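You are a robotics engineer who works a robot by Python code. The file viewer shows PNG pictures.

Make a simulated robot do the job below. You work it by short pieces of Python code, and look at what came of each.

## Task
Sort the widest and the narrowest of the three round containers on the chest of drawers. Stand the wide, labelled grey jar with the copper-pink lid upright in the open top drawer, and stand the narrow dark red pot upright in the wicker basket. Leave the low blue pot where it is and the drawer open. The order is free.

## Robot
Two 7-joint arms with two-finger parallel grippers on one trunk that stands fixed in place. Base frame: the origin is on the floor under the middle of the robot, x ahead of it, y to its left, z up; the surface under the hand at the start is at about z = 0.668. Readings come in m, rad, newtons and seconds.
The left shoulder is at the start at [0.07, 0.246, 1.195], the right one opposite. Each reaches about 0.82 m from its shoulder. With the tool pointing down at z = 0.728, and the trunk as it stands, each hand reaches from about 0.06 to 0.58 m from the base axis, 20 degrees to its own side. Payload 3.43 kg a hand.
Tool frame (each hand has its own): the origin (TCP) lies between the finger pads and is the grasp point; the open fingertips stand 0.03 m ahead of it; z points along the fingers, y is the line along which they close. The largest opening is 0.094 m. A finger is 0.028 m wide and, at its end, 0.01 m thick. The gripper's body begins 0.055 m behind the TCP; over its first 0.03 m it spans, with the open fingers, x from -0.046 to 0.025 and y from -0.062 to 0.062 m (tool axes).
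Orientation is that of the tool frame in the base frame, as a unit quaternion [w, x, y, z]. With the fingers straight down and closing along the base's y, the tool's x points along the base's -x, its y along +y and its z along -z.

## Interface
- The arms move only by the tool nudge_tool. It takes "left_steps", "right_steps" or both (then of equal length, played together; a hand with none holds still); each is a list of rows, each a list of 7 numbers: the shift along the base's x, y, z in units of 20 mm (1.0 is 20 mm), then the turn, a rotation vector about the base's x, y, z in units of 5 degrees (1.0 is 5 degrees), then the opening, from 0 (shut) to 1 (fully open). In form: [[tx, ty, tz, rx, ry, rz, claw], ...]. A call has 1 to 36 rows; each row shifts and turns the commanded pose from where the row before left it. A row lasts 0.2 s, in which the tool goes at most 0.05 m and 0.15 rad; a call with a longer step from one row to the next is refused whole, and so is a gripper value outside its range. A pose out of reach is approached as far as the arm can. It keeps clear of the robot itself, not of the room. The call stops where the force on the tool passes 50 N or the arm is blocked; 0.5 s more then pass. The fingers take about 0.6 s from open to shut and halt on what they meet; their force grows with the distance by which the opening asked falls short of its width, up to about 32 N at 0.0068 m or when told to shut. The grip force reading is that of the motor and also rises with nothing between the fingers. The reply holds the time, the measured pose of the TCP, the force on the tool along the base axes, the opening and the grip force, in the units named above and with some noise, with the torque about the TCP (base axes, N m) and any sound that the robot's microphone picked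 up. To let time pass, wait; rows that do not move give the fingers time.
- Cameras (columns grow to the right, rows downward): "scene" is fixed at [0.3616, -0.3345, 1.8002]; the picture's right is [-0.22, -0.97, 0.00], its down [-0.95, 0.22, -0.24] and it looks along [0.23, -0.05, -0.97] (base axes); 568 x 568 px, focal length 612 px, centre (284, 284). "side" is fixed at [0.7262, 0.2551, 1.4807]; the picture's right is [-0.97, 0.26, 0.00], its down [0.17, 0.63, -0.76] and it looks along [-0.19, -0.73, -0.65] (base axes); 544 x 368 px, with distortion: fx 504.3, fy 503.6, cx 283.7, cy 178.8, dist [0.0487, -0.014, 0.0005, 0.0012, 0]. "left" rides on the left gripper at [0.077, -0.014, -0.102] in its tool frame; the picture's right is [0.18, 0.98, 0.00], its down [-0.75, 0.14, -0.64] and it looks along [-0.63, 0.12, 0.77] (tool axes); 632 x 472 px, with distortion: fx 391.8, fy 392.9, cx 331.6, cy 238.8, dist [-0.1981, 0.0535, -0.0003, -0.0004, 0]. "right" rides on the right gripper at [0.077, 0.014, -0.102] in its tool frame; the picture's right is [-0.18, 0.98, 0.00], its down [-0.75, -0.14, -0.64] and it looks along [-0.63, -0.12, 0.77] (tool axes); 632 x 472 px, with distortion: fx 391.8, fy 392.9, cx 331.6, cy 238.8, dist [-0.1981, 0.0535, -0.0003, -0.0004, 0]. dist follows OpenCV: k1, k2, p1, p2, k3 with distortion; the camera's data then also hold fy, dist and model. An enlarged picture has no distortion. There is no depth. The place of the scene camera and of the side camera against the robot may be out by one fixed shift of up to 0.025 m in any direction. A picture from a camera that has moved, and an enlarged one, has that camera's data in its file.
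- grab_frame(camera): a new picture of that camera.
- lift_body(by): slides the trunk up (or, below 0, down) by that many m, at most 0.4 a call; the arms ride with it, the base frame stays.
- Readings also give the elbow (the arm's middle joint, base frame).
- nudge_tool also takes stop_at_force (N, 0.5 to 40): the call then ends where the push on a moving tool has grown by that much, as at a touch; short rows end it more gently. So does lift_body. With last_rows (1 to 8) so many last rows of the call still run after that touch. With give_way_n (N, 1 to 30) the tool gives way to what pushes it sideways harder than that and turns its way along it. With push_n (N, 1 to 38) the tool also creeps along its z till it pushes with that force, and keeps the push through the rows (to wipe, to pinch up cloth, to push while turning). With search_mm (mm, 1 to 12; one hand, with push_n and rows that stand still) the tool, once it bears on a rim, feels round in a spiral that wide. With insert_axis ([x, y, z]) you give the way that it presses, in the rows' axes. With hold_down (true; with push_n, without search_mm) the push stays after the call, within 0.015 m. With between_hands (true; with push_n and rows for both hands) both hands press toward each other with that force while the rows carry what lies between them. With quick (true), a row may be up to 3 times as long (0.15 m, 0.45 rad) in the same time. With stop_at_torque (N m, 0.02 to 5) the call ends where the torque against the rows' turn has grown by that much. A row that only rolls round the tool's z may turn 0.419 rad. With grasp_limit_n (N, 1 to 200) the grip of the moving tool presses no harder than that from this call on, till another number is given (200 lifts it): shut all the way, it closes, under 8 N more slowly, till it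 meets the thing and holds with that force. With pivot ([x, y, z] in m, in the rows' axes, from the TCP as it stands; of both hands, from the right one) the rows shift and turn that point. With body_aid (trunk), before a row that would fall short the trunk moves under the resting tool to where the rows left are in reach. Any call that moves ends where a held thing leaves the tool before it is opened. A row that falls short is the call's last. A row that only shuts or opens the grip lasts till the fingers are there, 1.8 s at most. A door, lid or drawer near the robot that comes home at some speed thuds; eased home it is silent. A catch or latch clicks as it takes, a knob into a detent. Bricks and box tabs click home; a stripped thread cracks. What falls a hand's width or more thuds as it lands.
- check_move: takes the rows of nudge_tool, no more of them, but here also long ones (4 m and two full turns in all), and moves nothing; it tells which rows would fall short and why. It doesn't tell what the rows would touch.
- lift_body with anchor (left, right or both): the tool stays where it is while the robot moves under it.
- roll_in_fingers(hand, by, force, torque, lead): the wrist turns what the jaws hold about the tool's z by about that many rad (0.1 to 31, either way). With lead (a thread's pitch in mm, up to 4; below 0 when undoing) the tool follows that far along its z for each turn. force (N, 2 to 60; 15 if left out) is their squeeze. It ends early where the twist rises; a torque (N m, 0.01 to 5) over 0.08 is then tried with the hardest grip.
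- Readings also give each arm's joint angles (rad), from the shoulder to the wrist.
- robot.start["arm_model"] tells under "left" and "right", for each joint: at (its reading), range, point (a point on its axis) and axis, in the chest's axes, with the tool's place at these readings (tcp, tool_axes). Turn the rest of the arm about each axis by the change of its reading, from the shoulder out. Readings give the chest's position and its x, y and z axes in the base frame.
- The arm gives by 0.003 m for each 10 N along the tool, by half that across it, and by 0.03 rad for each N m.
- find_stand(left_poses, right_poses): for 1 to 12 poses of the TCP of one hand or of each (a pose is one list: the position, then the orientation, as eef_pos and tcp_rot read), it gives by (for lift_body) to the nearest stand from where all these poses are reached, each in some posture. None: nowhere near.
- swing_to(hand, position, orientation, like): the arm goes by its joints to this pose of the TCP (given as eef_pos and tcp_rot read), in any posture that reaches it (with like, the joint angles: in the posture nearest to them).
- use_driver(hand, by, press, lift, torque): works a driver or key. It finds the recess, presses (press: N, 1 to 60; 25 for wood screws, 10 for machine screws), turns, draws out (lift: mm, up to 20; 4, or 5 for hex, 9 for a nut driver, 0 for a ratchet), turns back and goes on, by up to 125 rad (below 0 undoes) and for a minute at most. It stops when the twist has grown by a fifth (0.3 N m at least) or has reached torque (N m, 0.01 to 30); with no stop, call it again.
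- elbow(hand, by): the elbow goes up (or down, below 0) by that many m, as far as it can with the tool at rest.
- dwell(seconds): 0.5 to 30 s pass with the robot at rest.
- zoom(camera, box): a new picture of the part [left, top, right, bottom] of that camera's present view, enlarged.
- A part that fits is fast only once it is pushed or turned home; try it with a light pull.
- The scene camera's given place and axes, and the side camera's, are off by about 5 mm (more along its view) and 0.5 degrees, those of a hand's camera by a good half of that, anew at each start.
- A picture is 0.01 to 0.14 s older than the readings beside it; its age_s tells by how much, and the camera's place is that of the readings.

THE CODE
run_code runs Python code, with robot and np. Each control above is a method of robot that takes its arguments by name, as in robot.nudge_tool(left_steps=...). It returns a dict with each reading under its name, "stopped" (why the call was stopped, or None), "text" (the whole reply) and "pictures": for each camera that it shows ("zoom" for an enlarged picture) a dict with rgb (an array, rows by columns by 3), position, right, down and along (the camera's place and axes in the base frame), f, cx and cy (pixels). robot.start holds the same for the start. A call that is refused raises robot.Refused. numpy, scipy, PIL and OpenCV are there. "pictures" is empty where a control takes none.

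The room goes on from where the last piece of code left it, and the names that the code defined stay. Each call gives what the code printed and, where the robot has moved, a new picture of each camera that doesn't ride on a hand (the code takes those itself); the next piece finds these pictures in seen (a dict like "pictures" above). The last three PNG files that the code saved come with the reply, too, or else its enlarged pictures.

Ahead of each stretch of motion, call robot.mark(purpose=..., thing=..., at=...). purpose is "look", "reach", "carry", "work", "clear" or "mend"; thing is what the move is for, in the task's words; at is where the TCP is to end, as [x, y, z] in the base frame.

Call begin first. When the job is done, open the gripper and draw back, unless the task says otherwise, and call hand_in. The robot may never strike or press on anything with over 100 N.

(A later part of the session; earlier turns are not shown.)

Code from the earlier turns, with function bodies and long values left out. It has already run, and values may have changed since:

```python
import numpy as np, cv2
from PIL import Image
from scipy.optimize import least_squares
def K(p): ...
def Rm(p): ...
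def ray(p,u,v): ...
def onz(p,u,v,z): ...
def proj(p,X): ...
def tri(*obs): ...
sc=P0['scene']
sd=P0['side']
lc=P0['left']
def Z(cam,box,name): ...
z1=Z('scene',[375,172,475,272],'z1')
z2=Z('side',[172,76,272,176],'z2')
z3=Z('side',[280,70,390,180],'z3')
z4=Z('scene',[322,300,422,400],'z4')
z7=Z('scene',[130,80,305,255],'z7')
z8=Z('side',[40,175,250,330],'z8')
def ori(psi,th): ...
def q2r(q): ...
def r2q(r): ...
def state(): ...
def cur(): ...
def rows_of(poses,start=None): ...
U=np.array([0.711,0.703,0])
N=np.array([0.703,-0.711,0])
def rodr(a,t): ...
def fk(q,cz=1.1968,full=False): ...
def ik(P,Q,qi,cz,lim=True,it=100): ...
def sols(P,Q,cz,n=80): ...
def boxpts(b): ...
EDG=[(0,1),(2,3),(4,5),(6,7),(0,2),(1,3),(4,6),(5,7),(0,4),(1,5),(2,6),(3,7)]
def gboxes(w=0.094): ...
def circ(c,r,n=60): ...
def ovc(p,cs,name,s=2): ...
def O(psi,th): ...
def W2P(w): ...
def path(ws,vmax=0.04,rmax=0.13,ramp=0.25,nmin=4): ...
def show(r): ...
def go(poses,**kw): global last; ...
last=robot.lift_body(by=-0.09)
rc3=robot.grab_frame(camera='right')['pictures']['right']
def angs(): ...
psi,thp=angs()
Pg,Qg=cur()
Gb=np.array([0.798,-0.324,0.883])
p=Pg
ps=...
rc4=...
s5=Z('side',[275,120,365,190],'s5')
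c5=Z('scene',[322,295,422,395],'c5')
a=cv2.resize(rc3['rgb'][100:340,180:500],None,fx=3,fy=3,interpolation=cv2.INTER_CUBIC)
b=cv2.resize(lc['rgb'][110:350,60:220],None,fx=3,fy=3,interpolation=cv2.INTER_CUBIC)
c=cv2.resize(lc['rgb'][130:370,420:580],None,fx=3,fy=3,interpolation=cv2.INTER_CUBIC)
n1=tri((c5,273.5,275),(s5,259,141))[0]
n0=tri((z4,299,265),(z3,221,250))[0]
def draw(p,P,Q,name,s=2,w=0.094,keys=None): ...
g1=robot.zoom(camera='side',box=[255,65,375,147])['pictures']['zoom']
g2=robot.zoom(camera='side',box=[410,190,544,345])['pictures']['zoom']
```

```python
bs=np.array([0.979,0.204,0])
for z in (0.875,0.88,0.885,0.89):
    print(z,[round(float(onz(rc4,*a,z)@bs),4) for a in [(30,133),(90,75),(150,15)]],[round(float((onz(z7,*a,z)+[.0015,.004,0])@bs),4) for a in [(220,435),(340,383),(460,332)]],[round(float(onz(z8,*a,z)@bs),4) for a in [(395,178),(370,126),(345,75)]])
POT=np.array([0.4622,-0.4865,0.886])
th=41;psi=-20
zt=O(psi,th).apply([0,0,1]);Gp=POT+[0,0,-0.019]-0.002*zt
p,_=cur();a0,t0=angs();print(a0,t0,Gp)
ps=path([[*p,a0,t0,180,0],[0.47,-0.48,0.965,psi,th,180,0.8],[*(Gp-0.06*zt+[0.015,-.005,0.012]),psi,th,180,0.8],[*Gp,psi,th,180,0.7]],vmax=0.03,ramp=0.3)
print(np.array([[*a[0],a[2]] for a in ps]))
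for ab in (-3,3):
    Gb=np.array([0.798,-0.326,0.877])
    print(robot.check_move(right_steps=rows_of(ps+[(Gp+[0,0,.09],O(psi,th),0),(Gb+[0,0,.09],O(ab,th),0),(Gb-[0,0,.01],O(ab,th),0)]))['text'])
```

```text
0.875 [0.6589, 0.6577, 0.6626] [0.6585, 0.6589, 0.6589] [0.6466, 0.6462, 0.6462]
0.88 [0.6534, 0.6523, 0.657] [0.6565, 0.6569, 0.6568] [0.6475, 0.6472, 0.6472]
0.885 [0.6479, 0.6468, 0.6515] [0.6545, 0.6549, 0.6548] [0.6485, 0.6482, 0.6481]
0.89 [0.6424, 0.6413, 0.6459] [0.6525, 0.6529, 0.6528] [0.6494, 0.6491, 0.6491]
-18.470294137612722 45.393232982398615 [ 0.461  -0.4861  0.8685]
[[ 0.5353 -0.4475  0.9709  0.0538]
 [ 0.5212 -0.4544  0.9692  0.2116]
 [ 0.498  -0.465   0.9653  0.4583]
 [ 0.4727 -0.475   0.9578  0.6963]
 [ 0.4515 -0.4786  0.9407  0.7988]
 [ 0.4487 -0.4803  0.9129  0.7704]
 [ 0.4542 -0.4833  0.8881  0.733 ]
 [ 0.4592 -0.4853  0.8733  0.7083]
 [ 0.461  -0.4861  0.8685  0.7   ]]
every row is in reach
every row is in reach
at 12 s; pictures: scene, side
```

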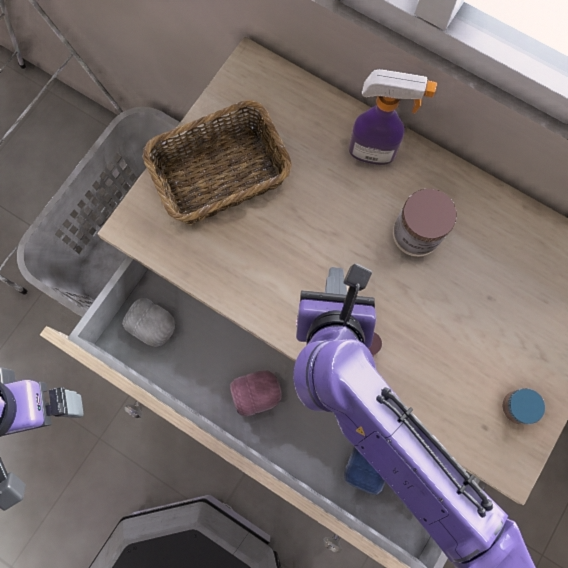

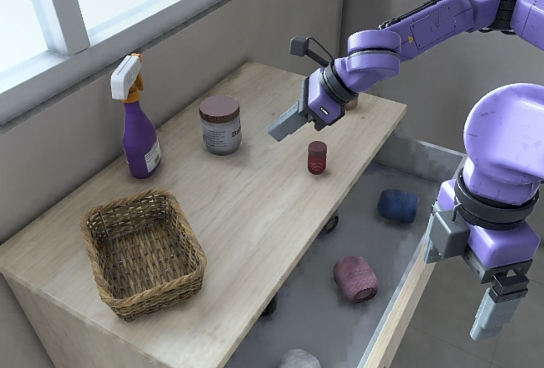

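```python
robot.mark(purpose='mend',thing='narrow dark red pot',at=[float(a) for a in Gp])
go(ps+[(Gp,O(psi,th),0.6),(Gp,O(psi,th),0.0)],grasp_limit_n=200)
rc5=robot.grab_frame(camera='right')['pictures']['right']
ovc(rc5,[(POT,.018)],'r5.png',1)
zz=Z('side',[275,90,405,190],'s6')
```

```text
stopped None t 15.4
  right_eef_pos [0.4608, -0.4874, 0.8694]
  right_tcp_rot [0.059, 0.923, -0.16, 0.345]
  right_contact_force [0.7, 0.6, 0.7]
  right_wrist_torque [0.01, -0.01, 0.03]
  right_width 0.0385
  right_gripper_force 31.4
  right_joint angles [2.121, 1.888, 0.82, 2.152, 0.476, 1.121, 0.572]
  right_elbow [0.0196, -0.5281, 1.0477]
  chest position [0.0003, -0.0003, 1.106]
  left_eef_pos [0.4528, -0.0343, 1.0337]
  left_mean force [-0.15, -0.02, 0.01]
  right_mean force [0.07, 0.39, 0.53]
  right joints allow a turn about the tool's z of [3.142, -3.84]
s6 (371, 544, 3) 1871.0 63.8 329.4
at 15 s; pictures: scene, side, r5.png, s6.png
```

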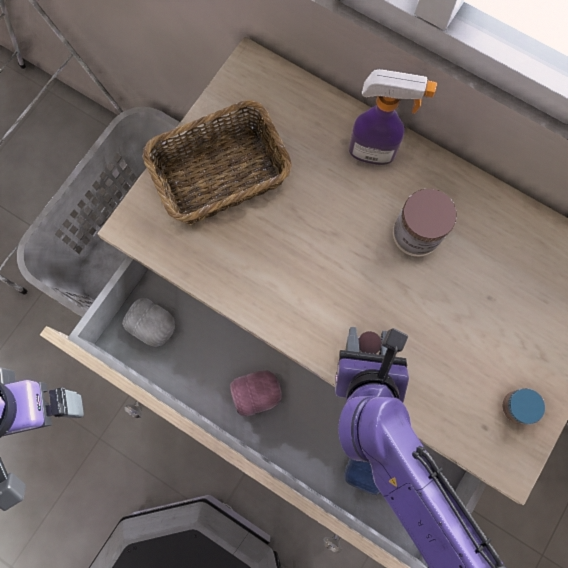

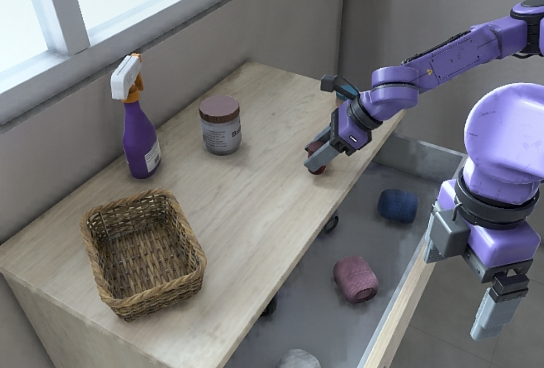

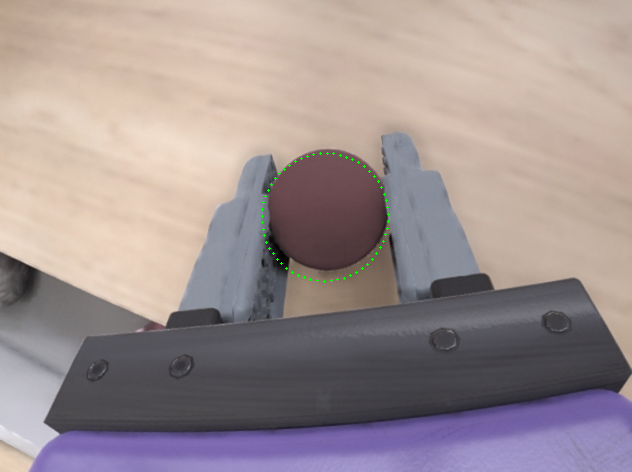

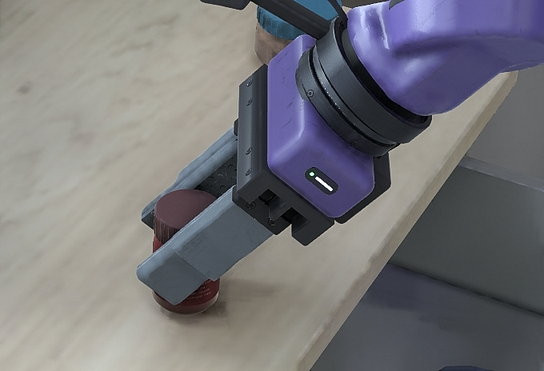

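```python
s7=robot.zoom(camera='side',box=[275,120,365,190])['pictures']['zoom'];c7=robot.zoom(camera='scene',box=[322,295,422,395])['pictures']['zoom']
ov=(0.5*s7['rgb']+0.5*s5['rgb']).astype(np.uint8)
Image.fromarray(cv2.resize(np.hstack([s5['rgb'][70:330,170:370],s7['rgb'][70:330,170:370],ov[70:330,170:370]]),None,fx=2.5,fy=2.5,interpolation=cv2.INTER_CUBIC)).save('cmp.png')
Image.fromarray(c7['rgb']).save('c7.png')
h7=Z('right',[200,110,460,320],'h7')
```

```text
h7 (472, 632, 3) 849.2 319.6 291.1
at 15 s; pictures: cmp.png, c7.png, h7.png
```

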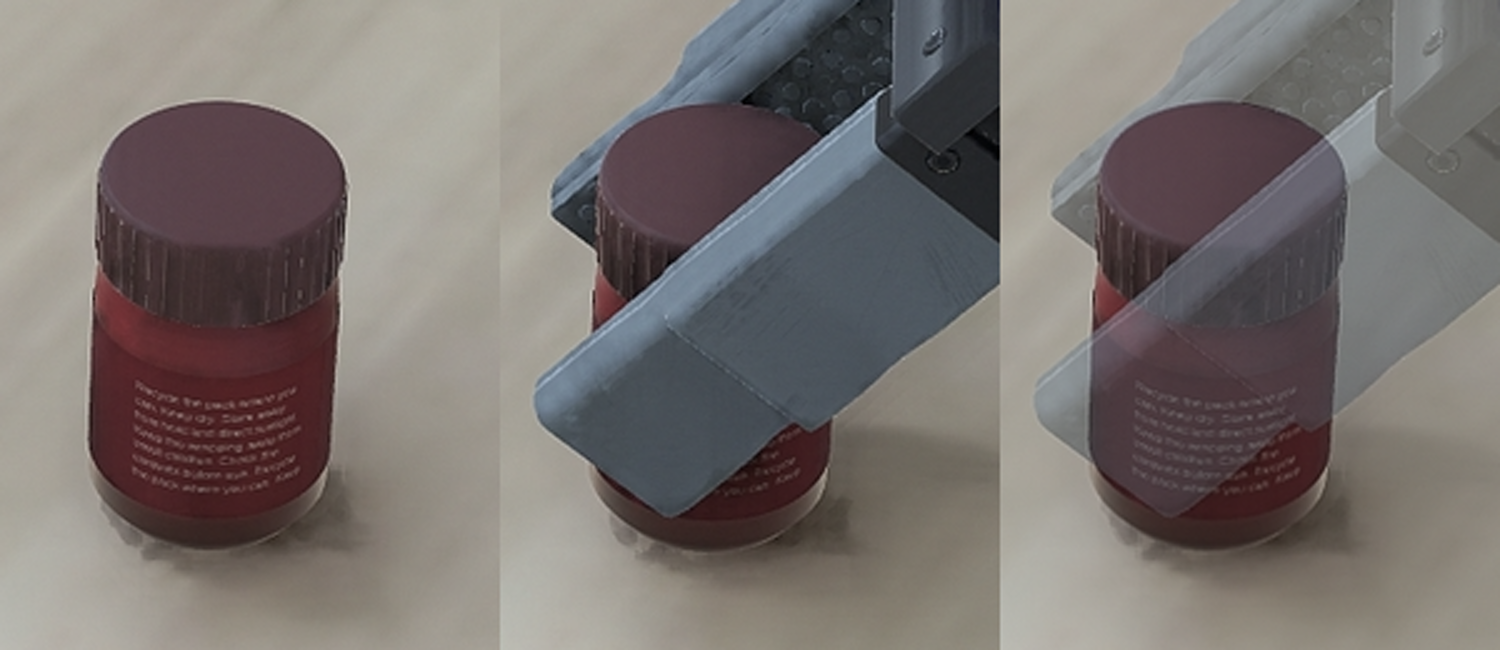

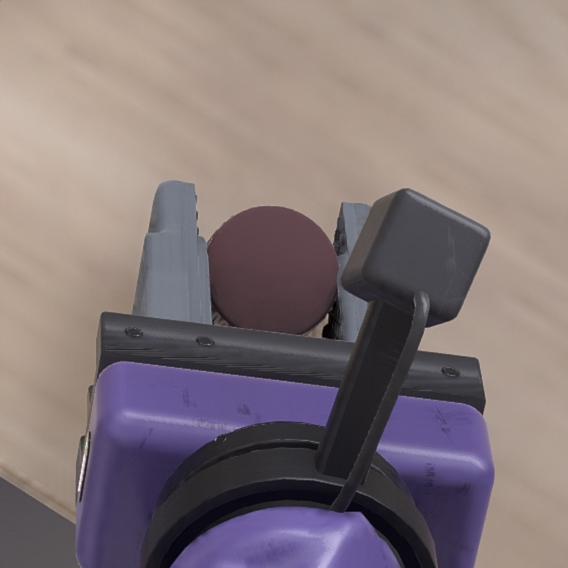

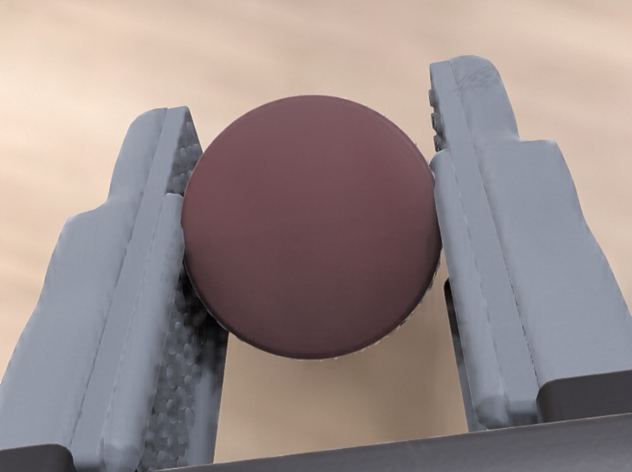

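```python
Pg,Qg=cur();psi,thp=angs();print(psi,thp)
Gb=np.array([0.798,-0.326,0.877])
robot.mark(purpose='carry',thing='narrow dark red pot',at=[float(a) for a in Gb])
ps=path([[*Pg,psi,thp,180,0],[*(Pg+[0.002,0.001,0.022]),psi,thp,180,0]],vmax=0.01,ramp=0.3)
go(ps)
h8=robot.zoom(camera='right',box=[200,110,460,320])['pictures']['zoom']
Image.fromarray(np.hstack([h7['rgb'],h8['rgb']])).save('cmp.png')
s8=Z('side',[275,115,365,185],'s8')
```

```text
-19.538896816434082 40.97492948698406
stopped None t 16.6
  right_eef_pos [0.4638, -0.4848, 0.8882]
  right_tcp_rot [0.06, 0.923, -0.16, 0.345]
  right_contact_force [0.9, -0.8, -0.6]
  right_wrist_torque [-0.01, 0.0, -0.03]
  right_width 0.0385
  right_gripper_force 32.2
  right_joint angles [2.129, 1.887, 0.873, 2.168, 0.504, 1.182, 0.525]
  right_elbow [0.0209, -0.5277, 1.051]
  chest position [0.0004, -0.0005, 1.106]
  left_eef_pos [0.4529, -0.0344, 1.0337]
  right joints allow a turn about the tool's z of [3.142, -3.665]
s8 (371, 544, 3) 2670.9 80.0 338.3
at 17 s; pictures: scene, side, cmp.png, s8.png
```

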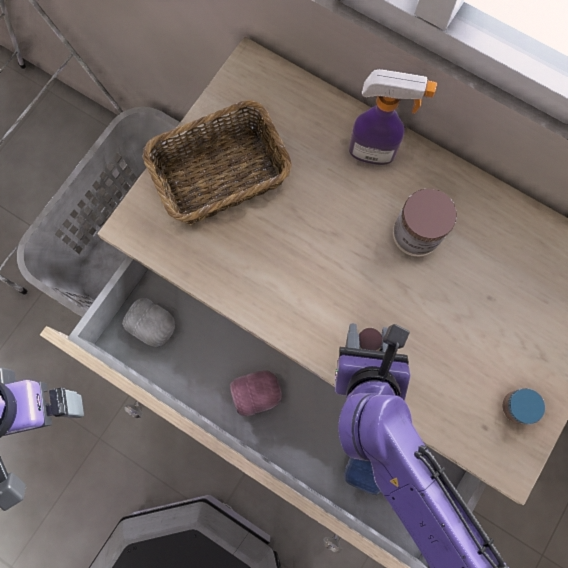

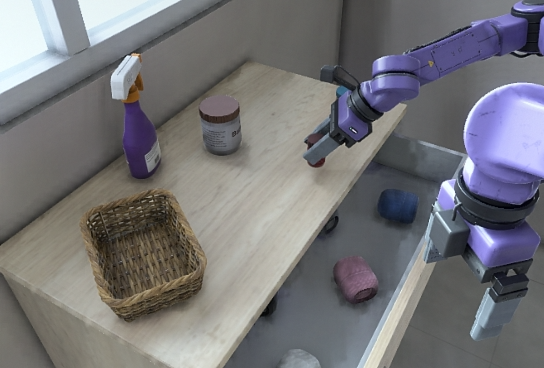

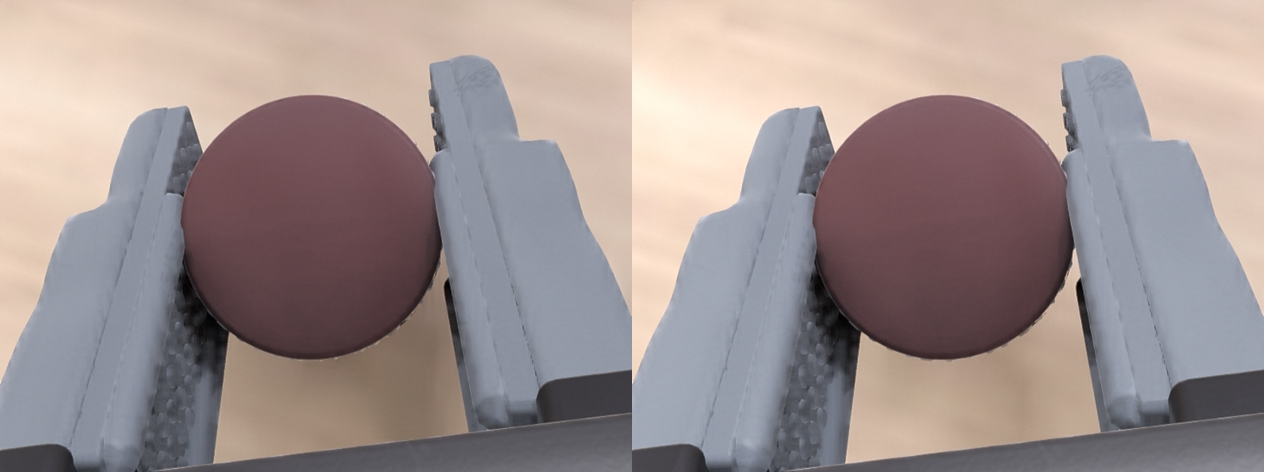

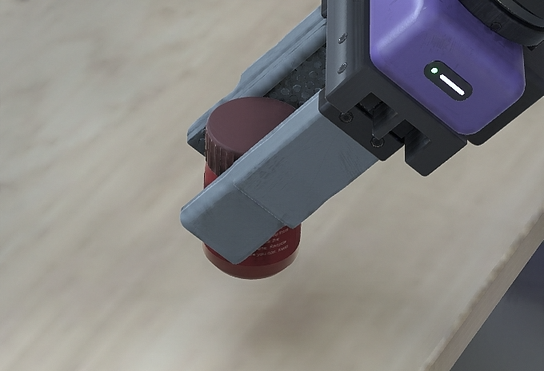

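```python
p,_=cur()
ps=path([[*p,psi,thp,180,0],[p[0]+.04,p[1]+.02,0.925,psi+2,thp,180,0],[0.66,-0.39,0.972,-6,thp,180,0],[*Gb[:2],0.978,2,thp,180,0],[*Gb[:2],0.897,2,thp,180,0]],vmax=0.028)
print(len(ps));print(np.array([a[0] for a in ps])[-10:])
c=robot.check_move(right_steps=rows_of(ps+[(Gb-[0,0,.01],O(2,thp),0)]))['text'];print(c)
if c.startswith('every'):
    go(ps)
    rc6=robot.grab_frame(camera='right')['pictures']['right'];Image.fromarray(rc6['rgb']).save('r6.png')
    s9=Z('side',[60,160,270,320],'s9');c9=Z('scene',[130,80,305,255],'c9')
```

```text
21
[[ 0.6835 -0.3792  0.9709]
 [ 0.7085 -0.3675  0.9737]
 [ 0.7337 -0.3558  0.9751]
 [ 0.7585 -0.3443  0.9715]
 [ 0.78   -0.3344  0.9579]
 [ 0.7917 -0.3289  0.9382]
 [ 0.7963 -0.3268  0.9205]
 [ 0.7977 -0.3261  0.9075]
 [ 0.798  -0.326   0.8996]
 [ 0.798  -0.326   0.897 ]]
every row is in reach
stopped None t 21.3
  right_eef_pos [0.7985, -0.326, 0.899]
  right_tcp_rot [-0.006, 0.936, 0.016, 0.351]
  right_contact_force [-0.4, -0.1, -1.6]
  right_wrist_torque [0.02, -0.02, 0.01]
  right_width 0.0385
  right_gripper_force 32.1
  right_joint angles [1.588, 0.452, 1.19, 0.625, 1.576, 0.763, -0.031]
  right_elbow [0.3438, -0.3476, 1.0954]
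  chest position [0.0004, -0.0003, 1.106]
  left_eef_pos [0.453, -0.0343, 1.0336]
  right joints allow a turn about the tool's z of [2.967, -2.967]
s9 (371, 544, 3) 1172.5 546.0 43.7
c9 (568, 568, 3) 1984.8 499.8 662.1
at 21 s; pictures: scene, side, r6.png, s9.png, c9.png
```

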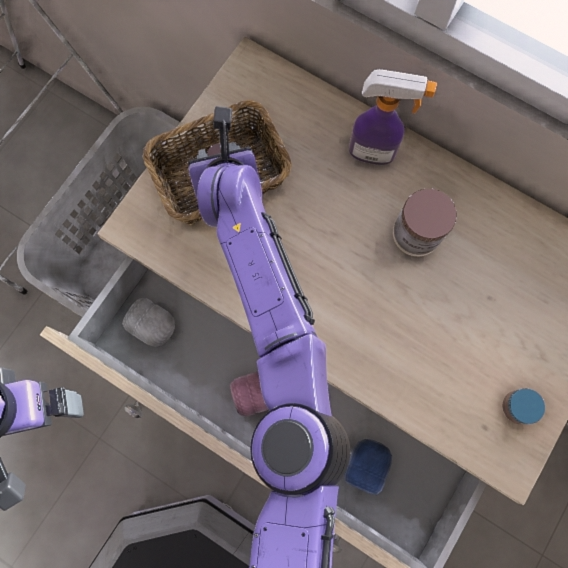

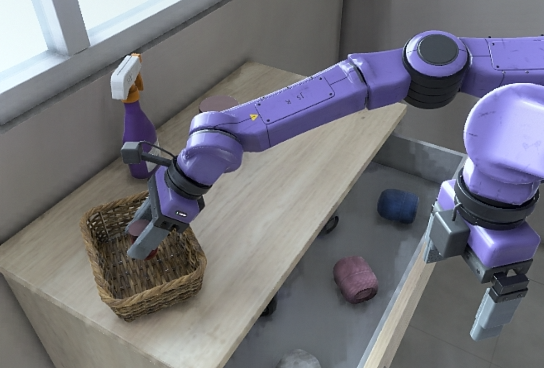

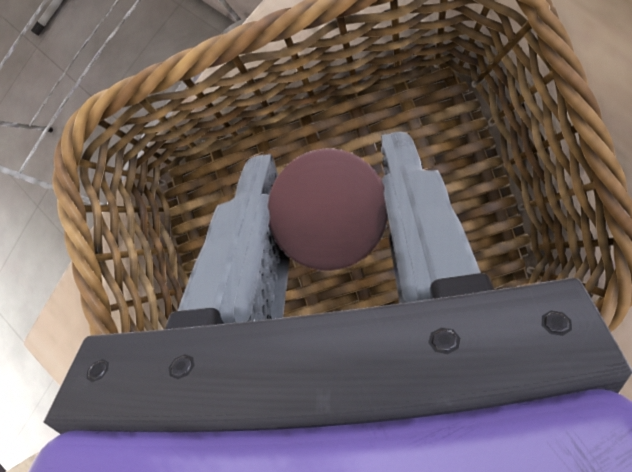

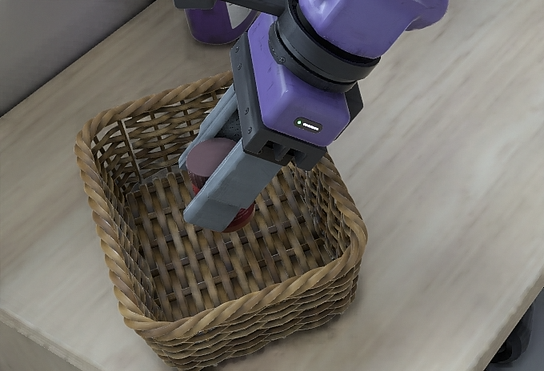

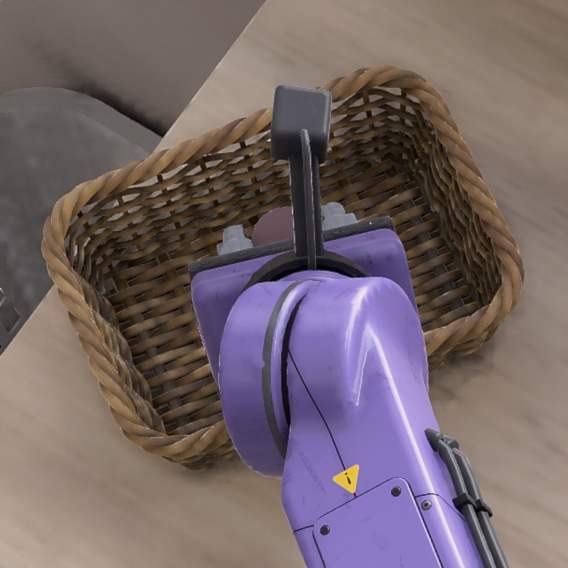

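```python
p,Q=cur()
zs=[0.894,0.889,0.885,0.882]+list(np.arange(0.880,0.8675,-0.0015))
go([(np.array([0.798,-0.326,z]),O(2,thp),0) for z in zs],stop_at_force=3)
rc7=robot.grab_frame(camera='right')['pictures']['right'];Image.fromarray(rc7['rgb']).save('r7.png')
s10=Z('side',[105,195,235,290],'s10')
```

```text
stopped stopped in row 9 (right hand): the force on the tool changed by as much as was asked; the commanded pose now lies on the row's line, as far along as the tool got t 23.8
  right_eef_pos [0.7973, -0.3248, 0.8774]
  right_tcp_rot [-0.006, 0.936, 0.016, 0.351]
  right_contact_force [-1.0, -0.3, 1.3]
  right_wrist_torque [0.06, -0.02, 0.02]
  right_width 0.0385
  right_gripper_force 32.2
  right_joint angles [1.545, 0.436, 1.203, 0.593, 1.585, 0.73, -0.037]
  right_elbow [0.3434, -0.3453, 1.0856]
  chest position [0.0003, -0.0003, 1.106]
  left_eef_pos [0.4528, -0.0342, 1.0336]
  right joints allow a turn about the tool's z of [2.967, -2.967]
  stopped in row 9 (right hand) the force on the tool changed by as much as was asked; the commanded pose now lies on the row's line, as far along as the tool got
s10 (371, 544, 3) 1971.8 714.8 -63.1
at 24 s; pictures: scene, side, r7.png, s10.png
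```

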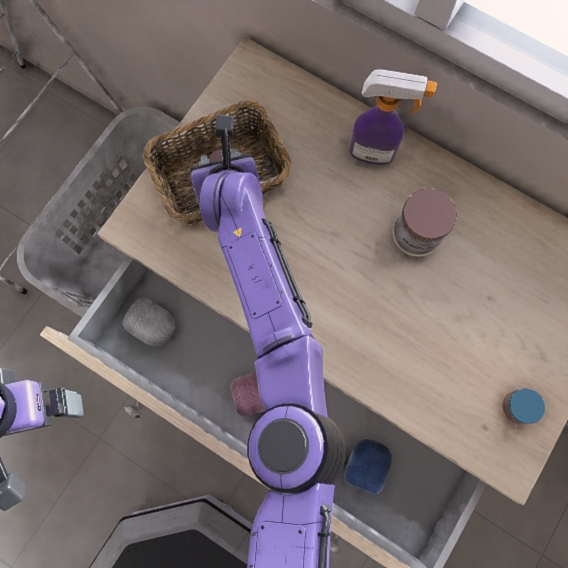

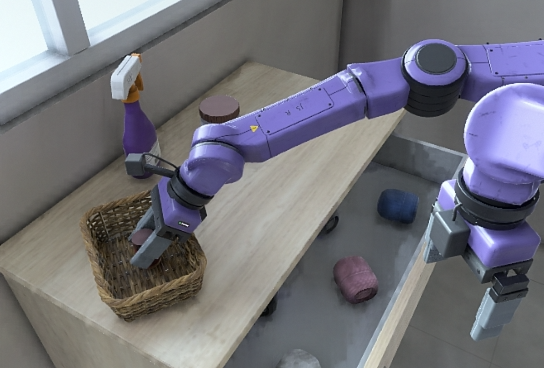

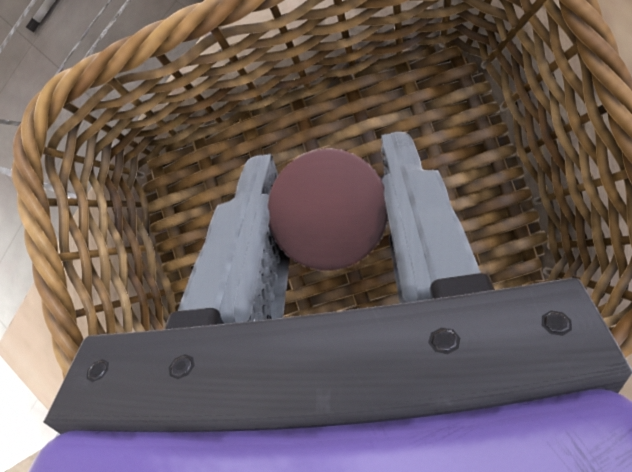

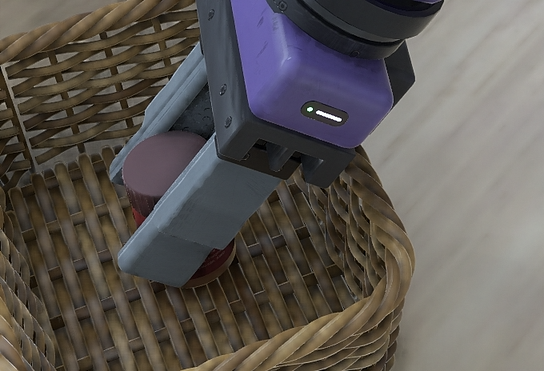

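```python
def un(p): return np.array([p@U,p@N,p[2]])
def xyz(u,n,z): return u*U+n*N+np.array([0,0,z])
def ortho(p,z,ur=(-0.25,0.45),nr=(0.38,0.68),res=0.0006):
    us=np.arange(ur[1],ur[0],-res);ns=np.arange(nr[1],nr[0],-res)
    uu,nn=np.meshgrid(us,ns);X=uu.reshape(-1,1)*U+nn.reshape(-1,1)*N+[0,0,z]
    uv=proj(p,X).astype(np.float32).reshape(*uu.shape,2)
    im=cv2.remap(np.ascontiguousarray(p['rgb']),uv[...,0],uv[...,1],cv2.INTER_CUBIC)
    for u in np.arange(-0.2,0.45,0.05):
        c=int((ur[1]-u)/res);cv2.line(im,(c,0),(c,im.shape[0]),(0,200,0),1);cv2.putText(im,'%.2f'%u,(c+2,12),0,.4,(255,255,0))
    for n in np.arange(0.4,0.68,0.05):
        c=int((nr[1]-n)/res);cv2.line(im,(0,c),(im.shape[1],c),(0,200,0),1);cv2.putText(im,'%.2f'%n,(2,c-2),0,.4,(255,255,0))
    return im
Image.fromarray(np.vstack([ortho(sc,0.70),ortho(sd,0.70)])).save('map.png')
JAR=np.array([0.630,-0.6205,0.9225])
pj,tj=-34,23
zj=O(pj,tj).apply([0,0,1]);hj=np.array([np.cos(np.radians(pj)),np.sin(np.radians(pj)),0])
Gj=JAR+0.003*hj-[0,0,0.03]
prej=Gj+[0,0,0.08]-0.02*hj
p,_=cur();zb=O(2,thp).apply([0,0,1])
out=p-0.085*zb+[0,0,0.02]
for pd in (-45,-30,-15,0):
    D=xyz(0.22,0.525,0.736)
    print(pd,robot.check_move(right_steps=rows_of([(out,O(2,thp),.7),(prej,O(pj,tj),1),(Gj,O(pj,tj),1),(Gj+[0,0,.04],O(pj,tj),1),(D+[0,0,.2],O(pd,tj),1),(D,O(pd,tj),1)]))['text'])
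print(out,prej,Gj)
```

```text
-45 every row is in reach
-30 every row is in reach
-15 every row is in reach
0 every row is in reach
[ 0.7416 -0.3267  0.9616] [ 0.6159 -0.611   0.9725] [ 0.6325 -0.6222  0.8925]
at 24 s; pictures: scene, side, map.png
```

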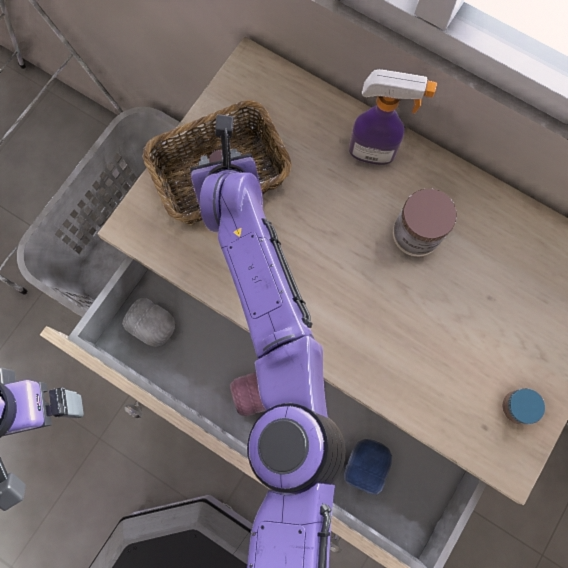

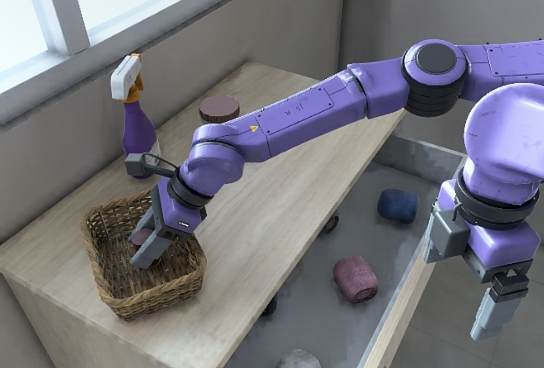

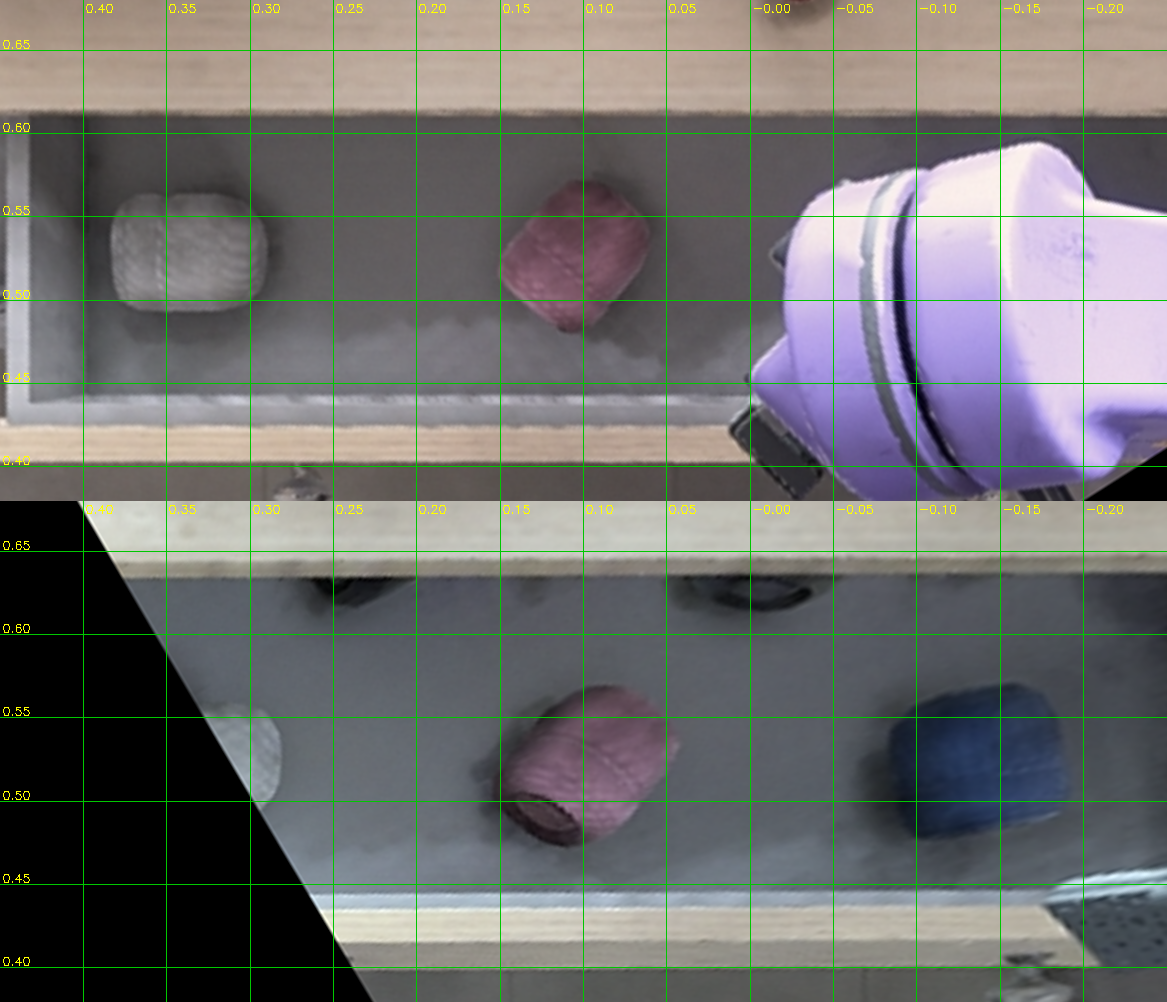

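```python
robot.mark(purpose='clear',thing='narrow dark red pot',at=[float(a) for a in out])
p,Q=cur();a0,t0=angs()
ps=[(p,Q,0.45),(p,Q,0.58),(p,Q,0.68)]+path([[*p,a0,t0,180,.68],[*out,a0,t0,180,.75]],vmax=0.03,ramp=0.35)
go(ps)
rc8=robot.grab_frame(camera='right')['pictures']['right'];Image.fromarray(rc8['rgb']).save('r8.png')
s11=Z('side',[70,175,240,310],'s11')
```

```text
stopped None t 26.4
  right_eef_pos [0.7427, -0.3281, 0.9607]
  right_tcp_rot [-0.006, 0.937, 0.016, 0.35]
  right_contact_force [0.1, 0.7, -0.4]
  right_wrist_torque [-0.04, -0.01, 0.0]
  right_width 0.0709
  right_gripper_force 0.0
  right_joint angles [1.864, 0.726, 1.058, 1.164, 1.37, 0.831, 0.265]
  right_elbow [0.2982, -0.4185, 1.1579]
  chest position [0.0004, -0.0004, 1.106]
  left_eef_pos [0.4529, -0.0343, 1.0336]
  right joints allow a turn about the tool's z of [2.793, -3.142]
s11 (371, 544, 3) 1389.4 624.5 10.4
at 26 s; pictures: scene, side, r8.png, s11.png
```

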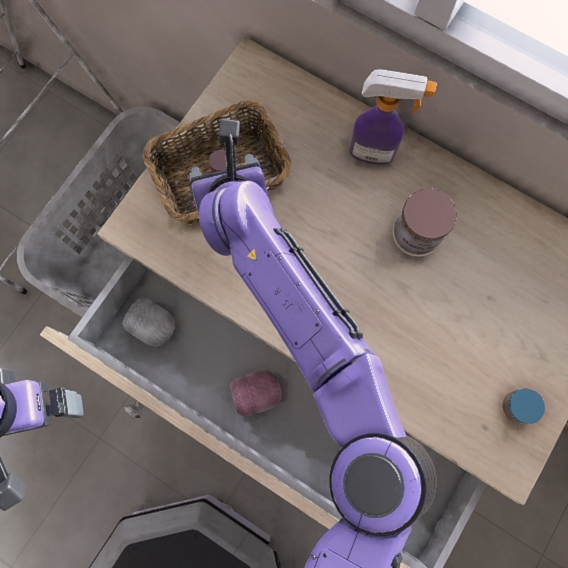

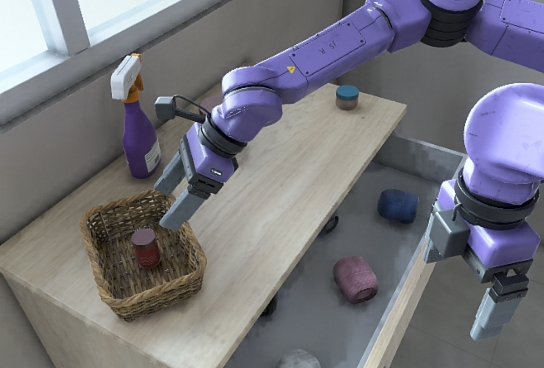

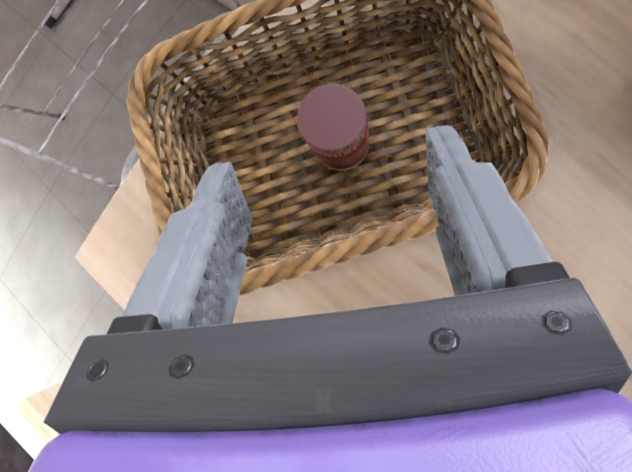

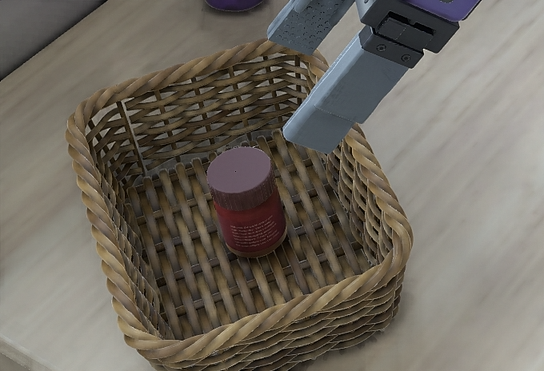

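```python
robot.mark(purpose='reach',thing='wide grey jar with the copper-pink lid',at=[float(a) for a in Gj])
p,Q=cur();a0,t0=angs()
ps=path([[*p,a0,t0,180,.75],[0.66,-0.50,1.0,-20,30,180,1],[*prej,pj,tj,180,1]],vmax=0.042,ramp=0.3)
c=robot.check_move(right_steps=rows_of(ps))['text'];print(len(ps),c)
if c.startswith('every'):
    go(ps)
    rc9=robot.grab_frame(camera='right')['pictures']['right'];ovc(rc9,[(JAR,.04),((*JAR[:2],.826),.04)],'r9.png')
    s12=Z('side',[150,50,300,165],'s12');c12=Z('scene',[360,150,500,290],'c12')
```

```text
11 every row is in reach
stopped None t 29.2
  right_eef_pos [0.6145, -0.6128, 0.974]
  right_tcp_rot [0.057, 0.937, -0.287, 0.19]
  right_contact_force [-0.2, -0.3, -0.5]
  right_wrist_torque [-0.01, 0.02, 0.0]
  right_width 0.0927
  right_gripper_force 0.0
  right_joint angles [2.042, 1.021, 0.866, 0.935, 1.396, 1.323, 0.082]
  right_elbow [0.23, -0.4818, 1.1658]
  chest position [0.0004, -0.0004, 1.106]
  left_eef_pos [0.4529, -0.0343, 1.0337]
  right joints allow a turn about the tool's z of [2.967, -2.967]
s12 (371, 544, 3) 1630.2 461.3 415.7
c12 (568, 568, 3) 2480.9 -308.3 543.7
at 29 s; pictures: scene, side, r9.png, s12.png, c12.png
```

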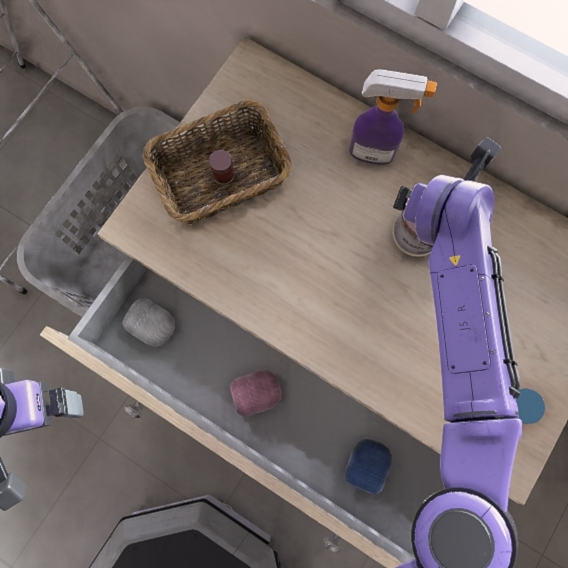

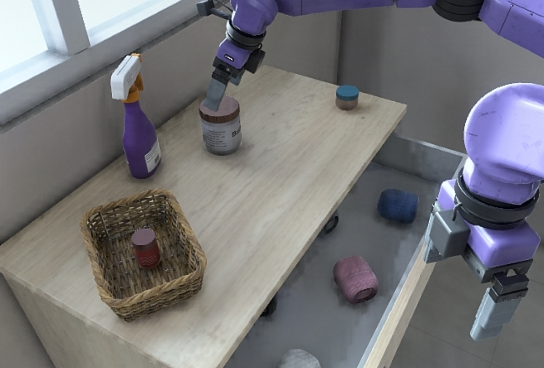

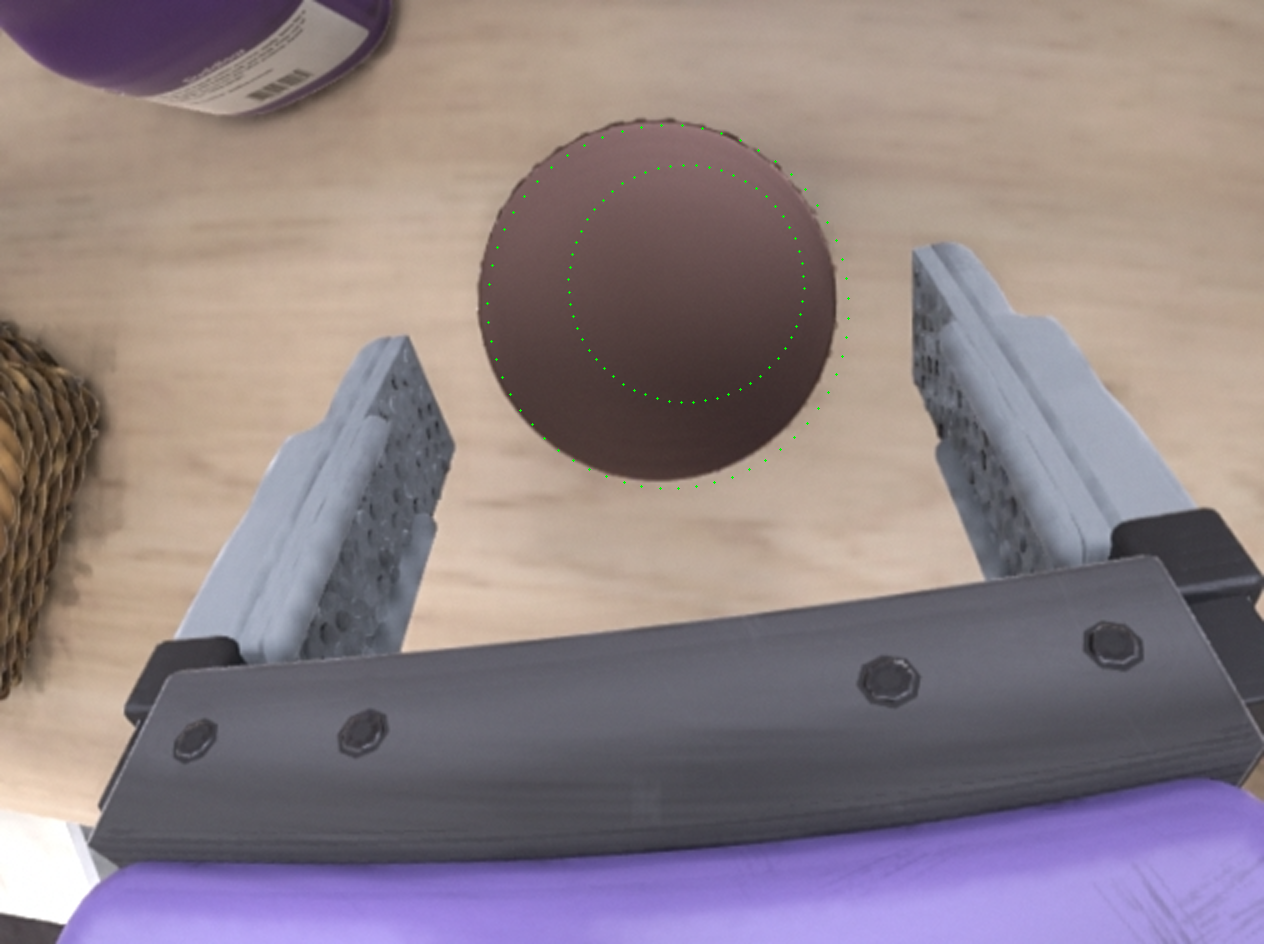

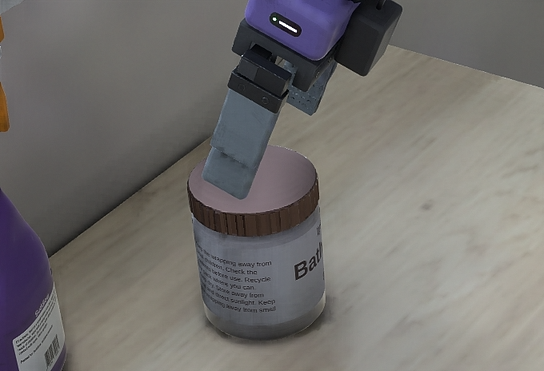

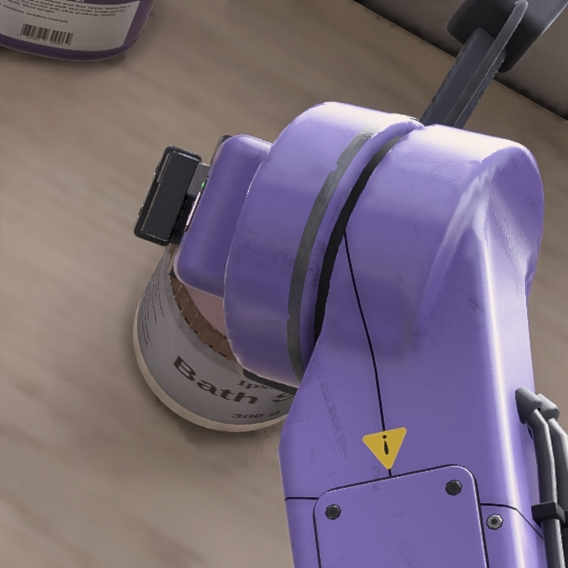

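```python
def fitc(p,uv,z):
    X=np.array([onz(p,u,v,z)[:2] for u,v in uv]);r=least_squares(lambda c:np.linalg.norm(X-c[:2],axis=1)-c[2],[*X.mean(0),.04]);return r.x
uv=np.array([(478,300),(837,300),(655,120),(660,481),(527,175),(785,172),(787,424),(530,427)])/2
for z in (0.916,0.919,0.922):
    print(z,fitc(rc9,uv,z),fitc(z1,[(165,228),(463,240),(312,95),(318,375)],z),fitc(z2,[(186,112),(336,110),(261,70),(261,149)],z))
P,Q=cur()
# check of the hand camera: held pot must be on the tool's middle plane
print(Qg.inv().apply(onz(rc5,328,209.5,0.883)-Pg))
for uvv in [(408,337),(913,250)]:
    o,r=ray(rc9,uvv[0]/2,uvv[1]/2);o=Q.inv().apply(o-P);r=Q.inv().apply(r);print(o+r*(0.03-o[2])/r[2])
print(angs(),Q.apply([0,1,0]))
```

```text
0.916 [ 0.6327 -0.619   0.0412] [ 0.6337 -0.6268  0.0401] [ 0.6266 -0.6359  0.0411]
0.919 [ 0.6327 -0.6193  0.0406] [ 0.6328 -0.6258  0.04  ] [ 0.6272 -0.6312  0.0409]
0.922 [ 0.6327 -0.6197  0.0399] [ 0.6318 -0.6249  0.0399] [ 0.6277 -0.6265  0.0406]
[ 0.0112 -0.0001 -0.0083]
[ 0.0133 -0.0491  0.03  ]
[0.0135 0.0461 0.03  ]
(np.float64(-33.72889737413325), np.float64(22.88645659081297)) [-0.5597 -0.8287 -0.0022]
at 29 s; pictures: none, as the robot has not moved
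```

```python
JAR=np.array([0.632,-0.6203,0.921]);Gj=JAR+0.003*hj-[0,0,0.030]
p,Q=cur();a0,t0=angs()
mid=Gj-0.010*hj+[0,0,0.06]
ps=path([[*p,a0,t0,180,1],[*mid,pj,tj,180,1],[*Gj,pj,tj,180,1]],vmax=0.016,ramp=0.3)
print(len(ps))
go(ps)
rc10=robot.grab_frame(camera='right')['pictures']['right'];ovc(rc10,[(JAR,.04)],'r10.png',1)
err=cur()[1].inv().apply(Gj-cur()[0]);print(err)
if last['stopped'] is None and np.abs(err).max()<0.004 and np.linalg.norm(last['right_contact_force'])<4:
    last=robot.nudge_tool(right_steps=[[0,0,0,0,0,0,0.0]]);show(last)
rc11=robot.grab_frame(camera='right')['pictures']['right'];ovc(rc11,[(JAR,.04)],'r11.png',1)
s13=Z('side',[150,60,300,175],'s13')
```

```text
8
stopped None t 31.2
  right_eef_pos [0.6351, -0.6203, 0.8889]
  right_tcp_rot [0.06, 0.937, -0.286, 0.19]
  right_contact_force [-0.4, 0.4, -0.1]
  right_wrist_torque [0.03, 0.01, 0.03]
  right_width 0.0927
  right_gripper_force 0.2
  right_joint angles [1.761, 0.922, 0.942, 0.731, 1.548, 1.141, 0.066]
  right_elbow [0.2673, -0.4632, 1.1251]
  chest position [0.0004, -0.0004, 1.106]
  left_eef_pos [0.4529, -0.0343, 1.0337]
  right joints allow a turn about the tool's z of [2.967, -2.967]
[ 0.0012  0.0017 -0.0018]
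stopped None t 32.4
  right_eef_pos [0.635, -0.6205, 0.8888]
  right_tcp_rot [0.06, 0.937, -0.286, 0.19]
  right_contact_force [-0.2, 0.1, -0.1]
  right_wrist_torque [0.0, -0.02, -0.02]
  right_width 0.0823
  right_gripper_force 32.0
  right_joint angles [1.761, 0.922, 0.942, 0.731, 1.548, 1.141, 0.068]
  right_elbow [0.2618, -0.4618, 1.1227]
  chest position [0.0004, -0.0006, 1.1061]
  left_eef_pos [0.453, -0.0345, 1.0336]
  left_mean force [-0.08, 0.02, 0.03]
  right_mean force [-0.24, 0.03, -0.01]
  right joints allow a turn about the tool's z of [2.967, -2.967]
s13 (371, 544, 3) 1629.0 461.1 383.3
at 32 s; pictures: scene, side, r10.png, r11.png, s13.png
```

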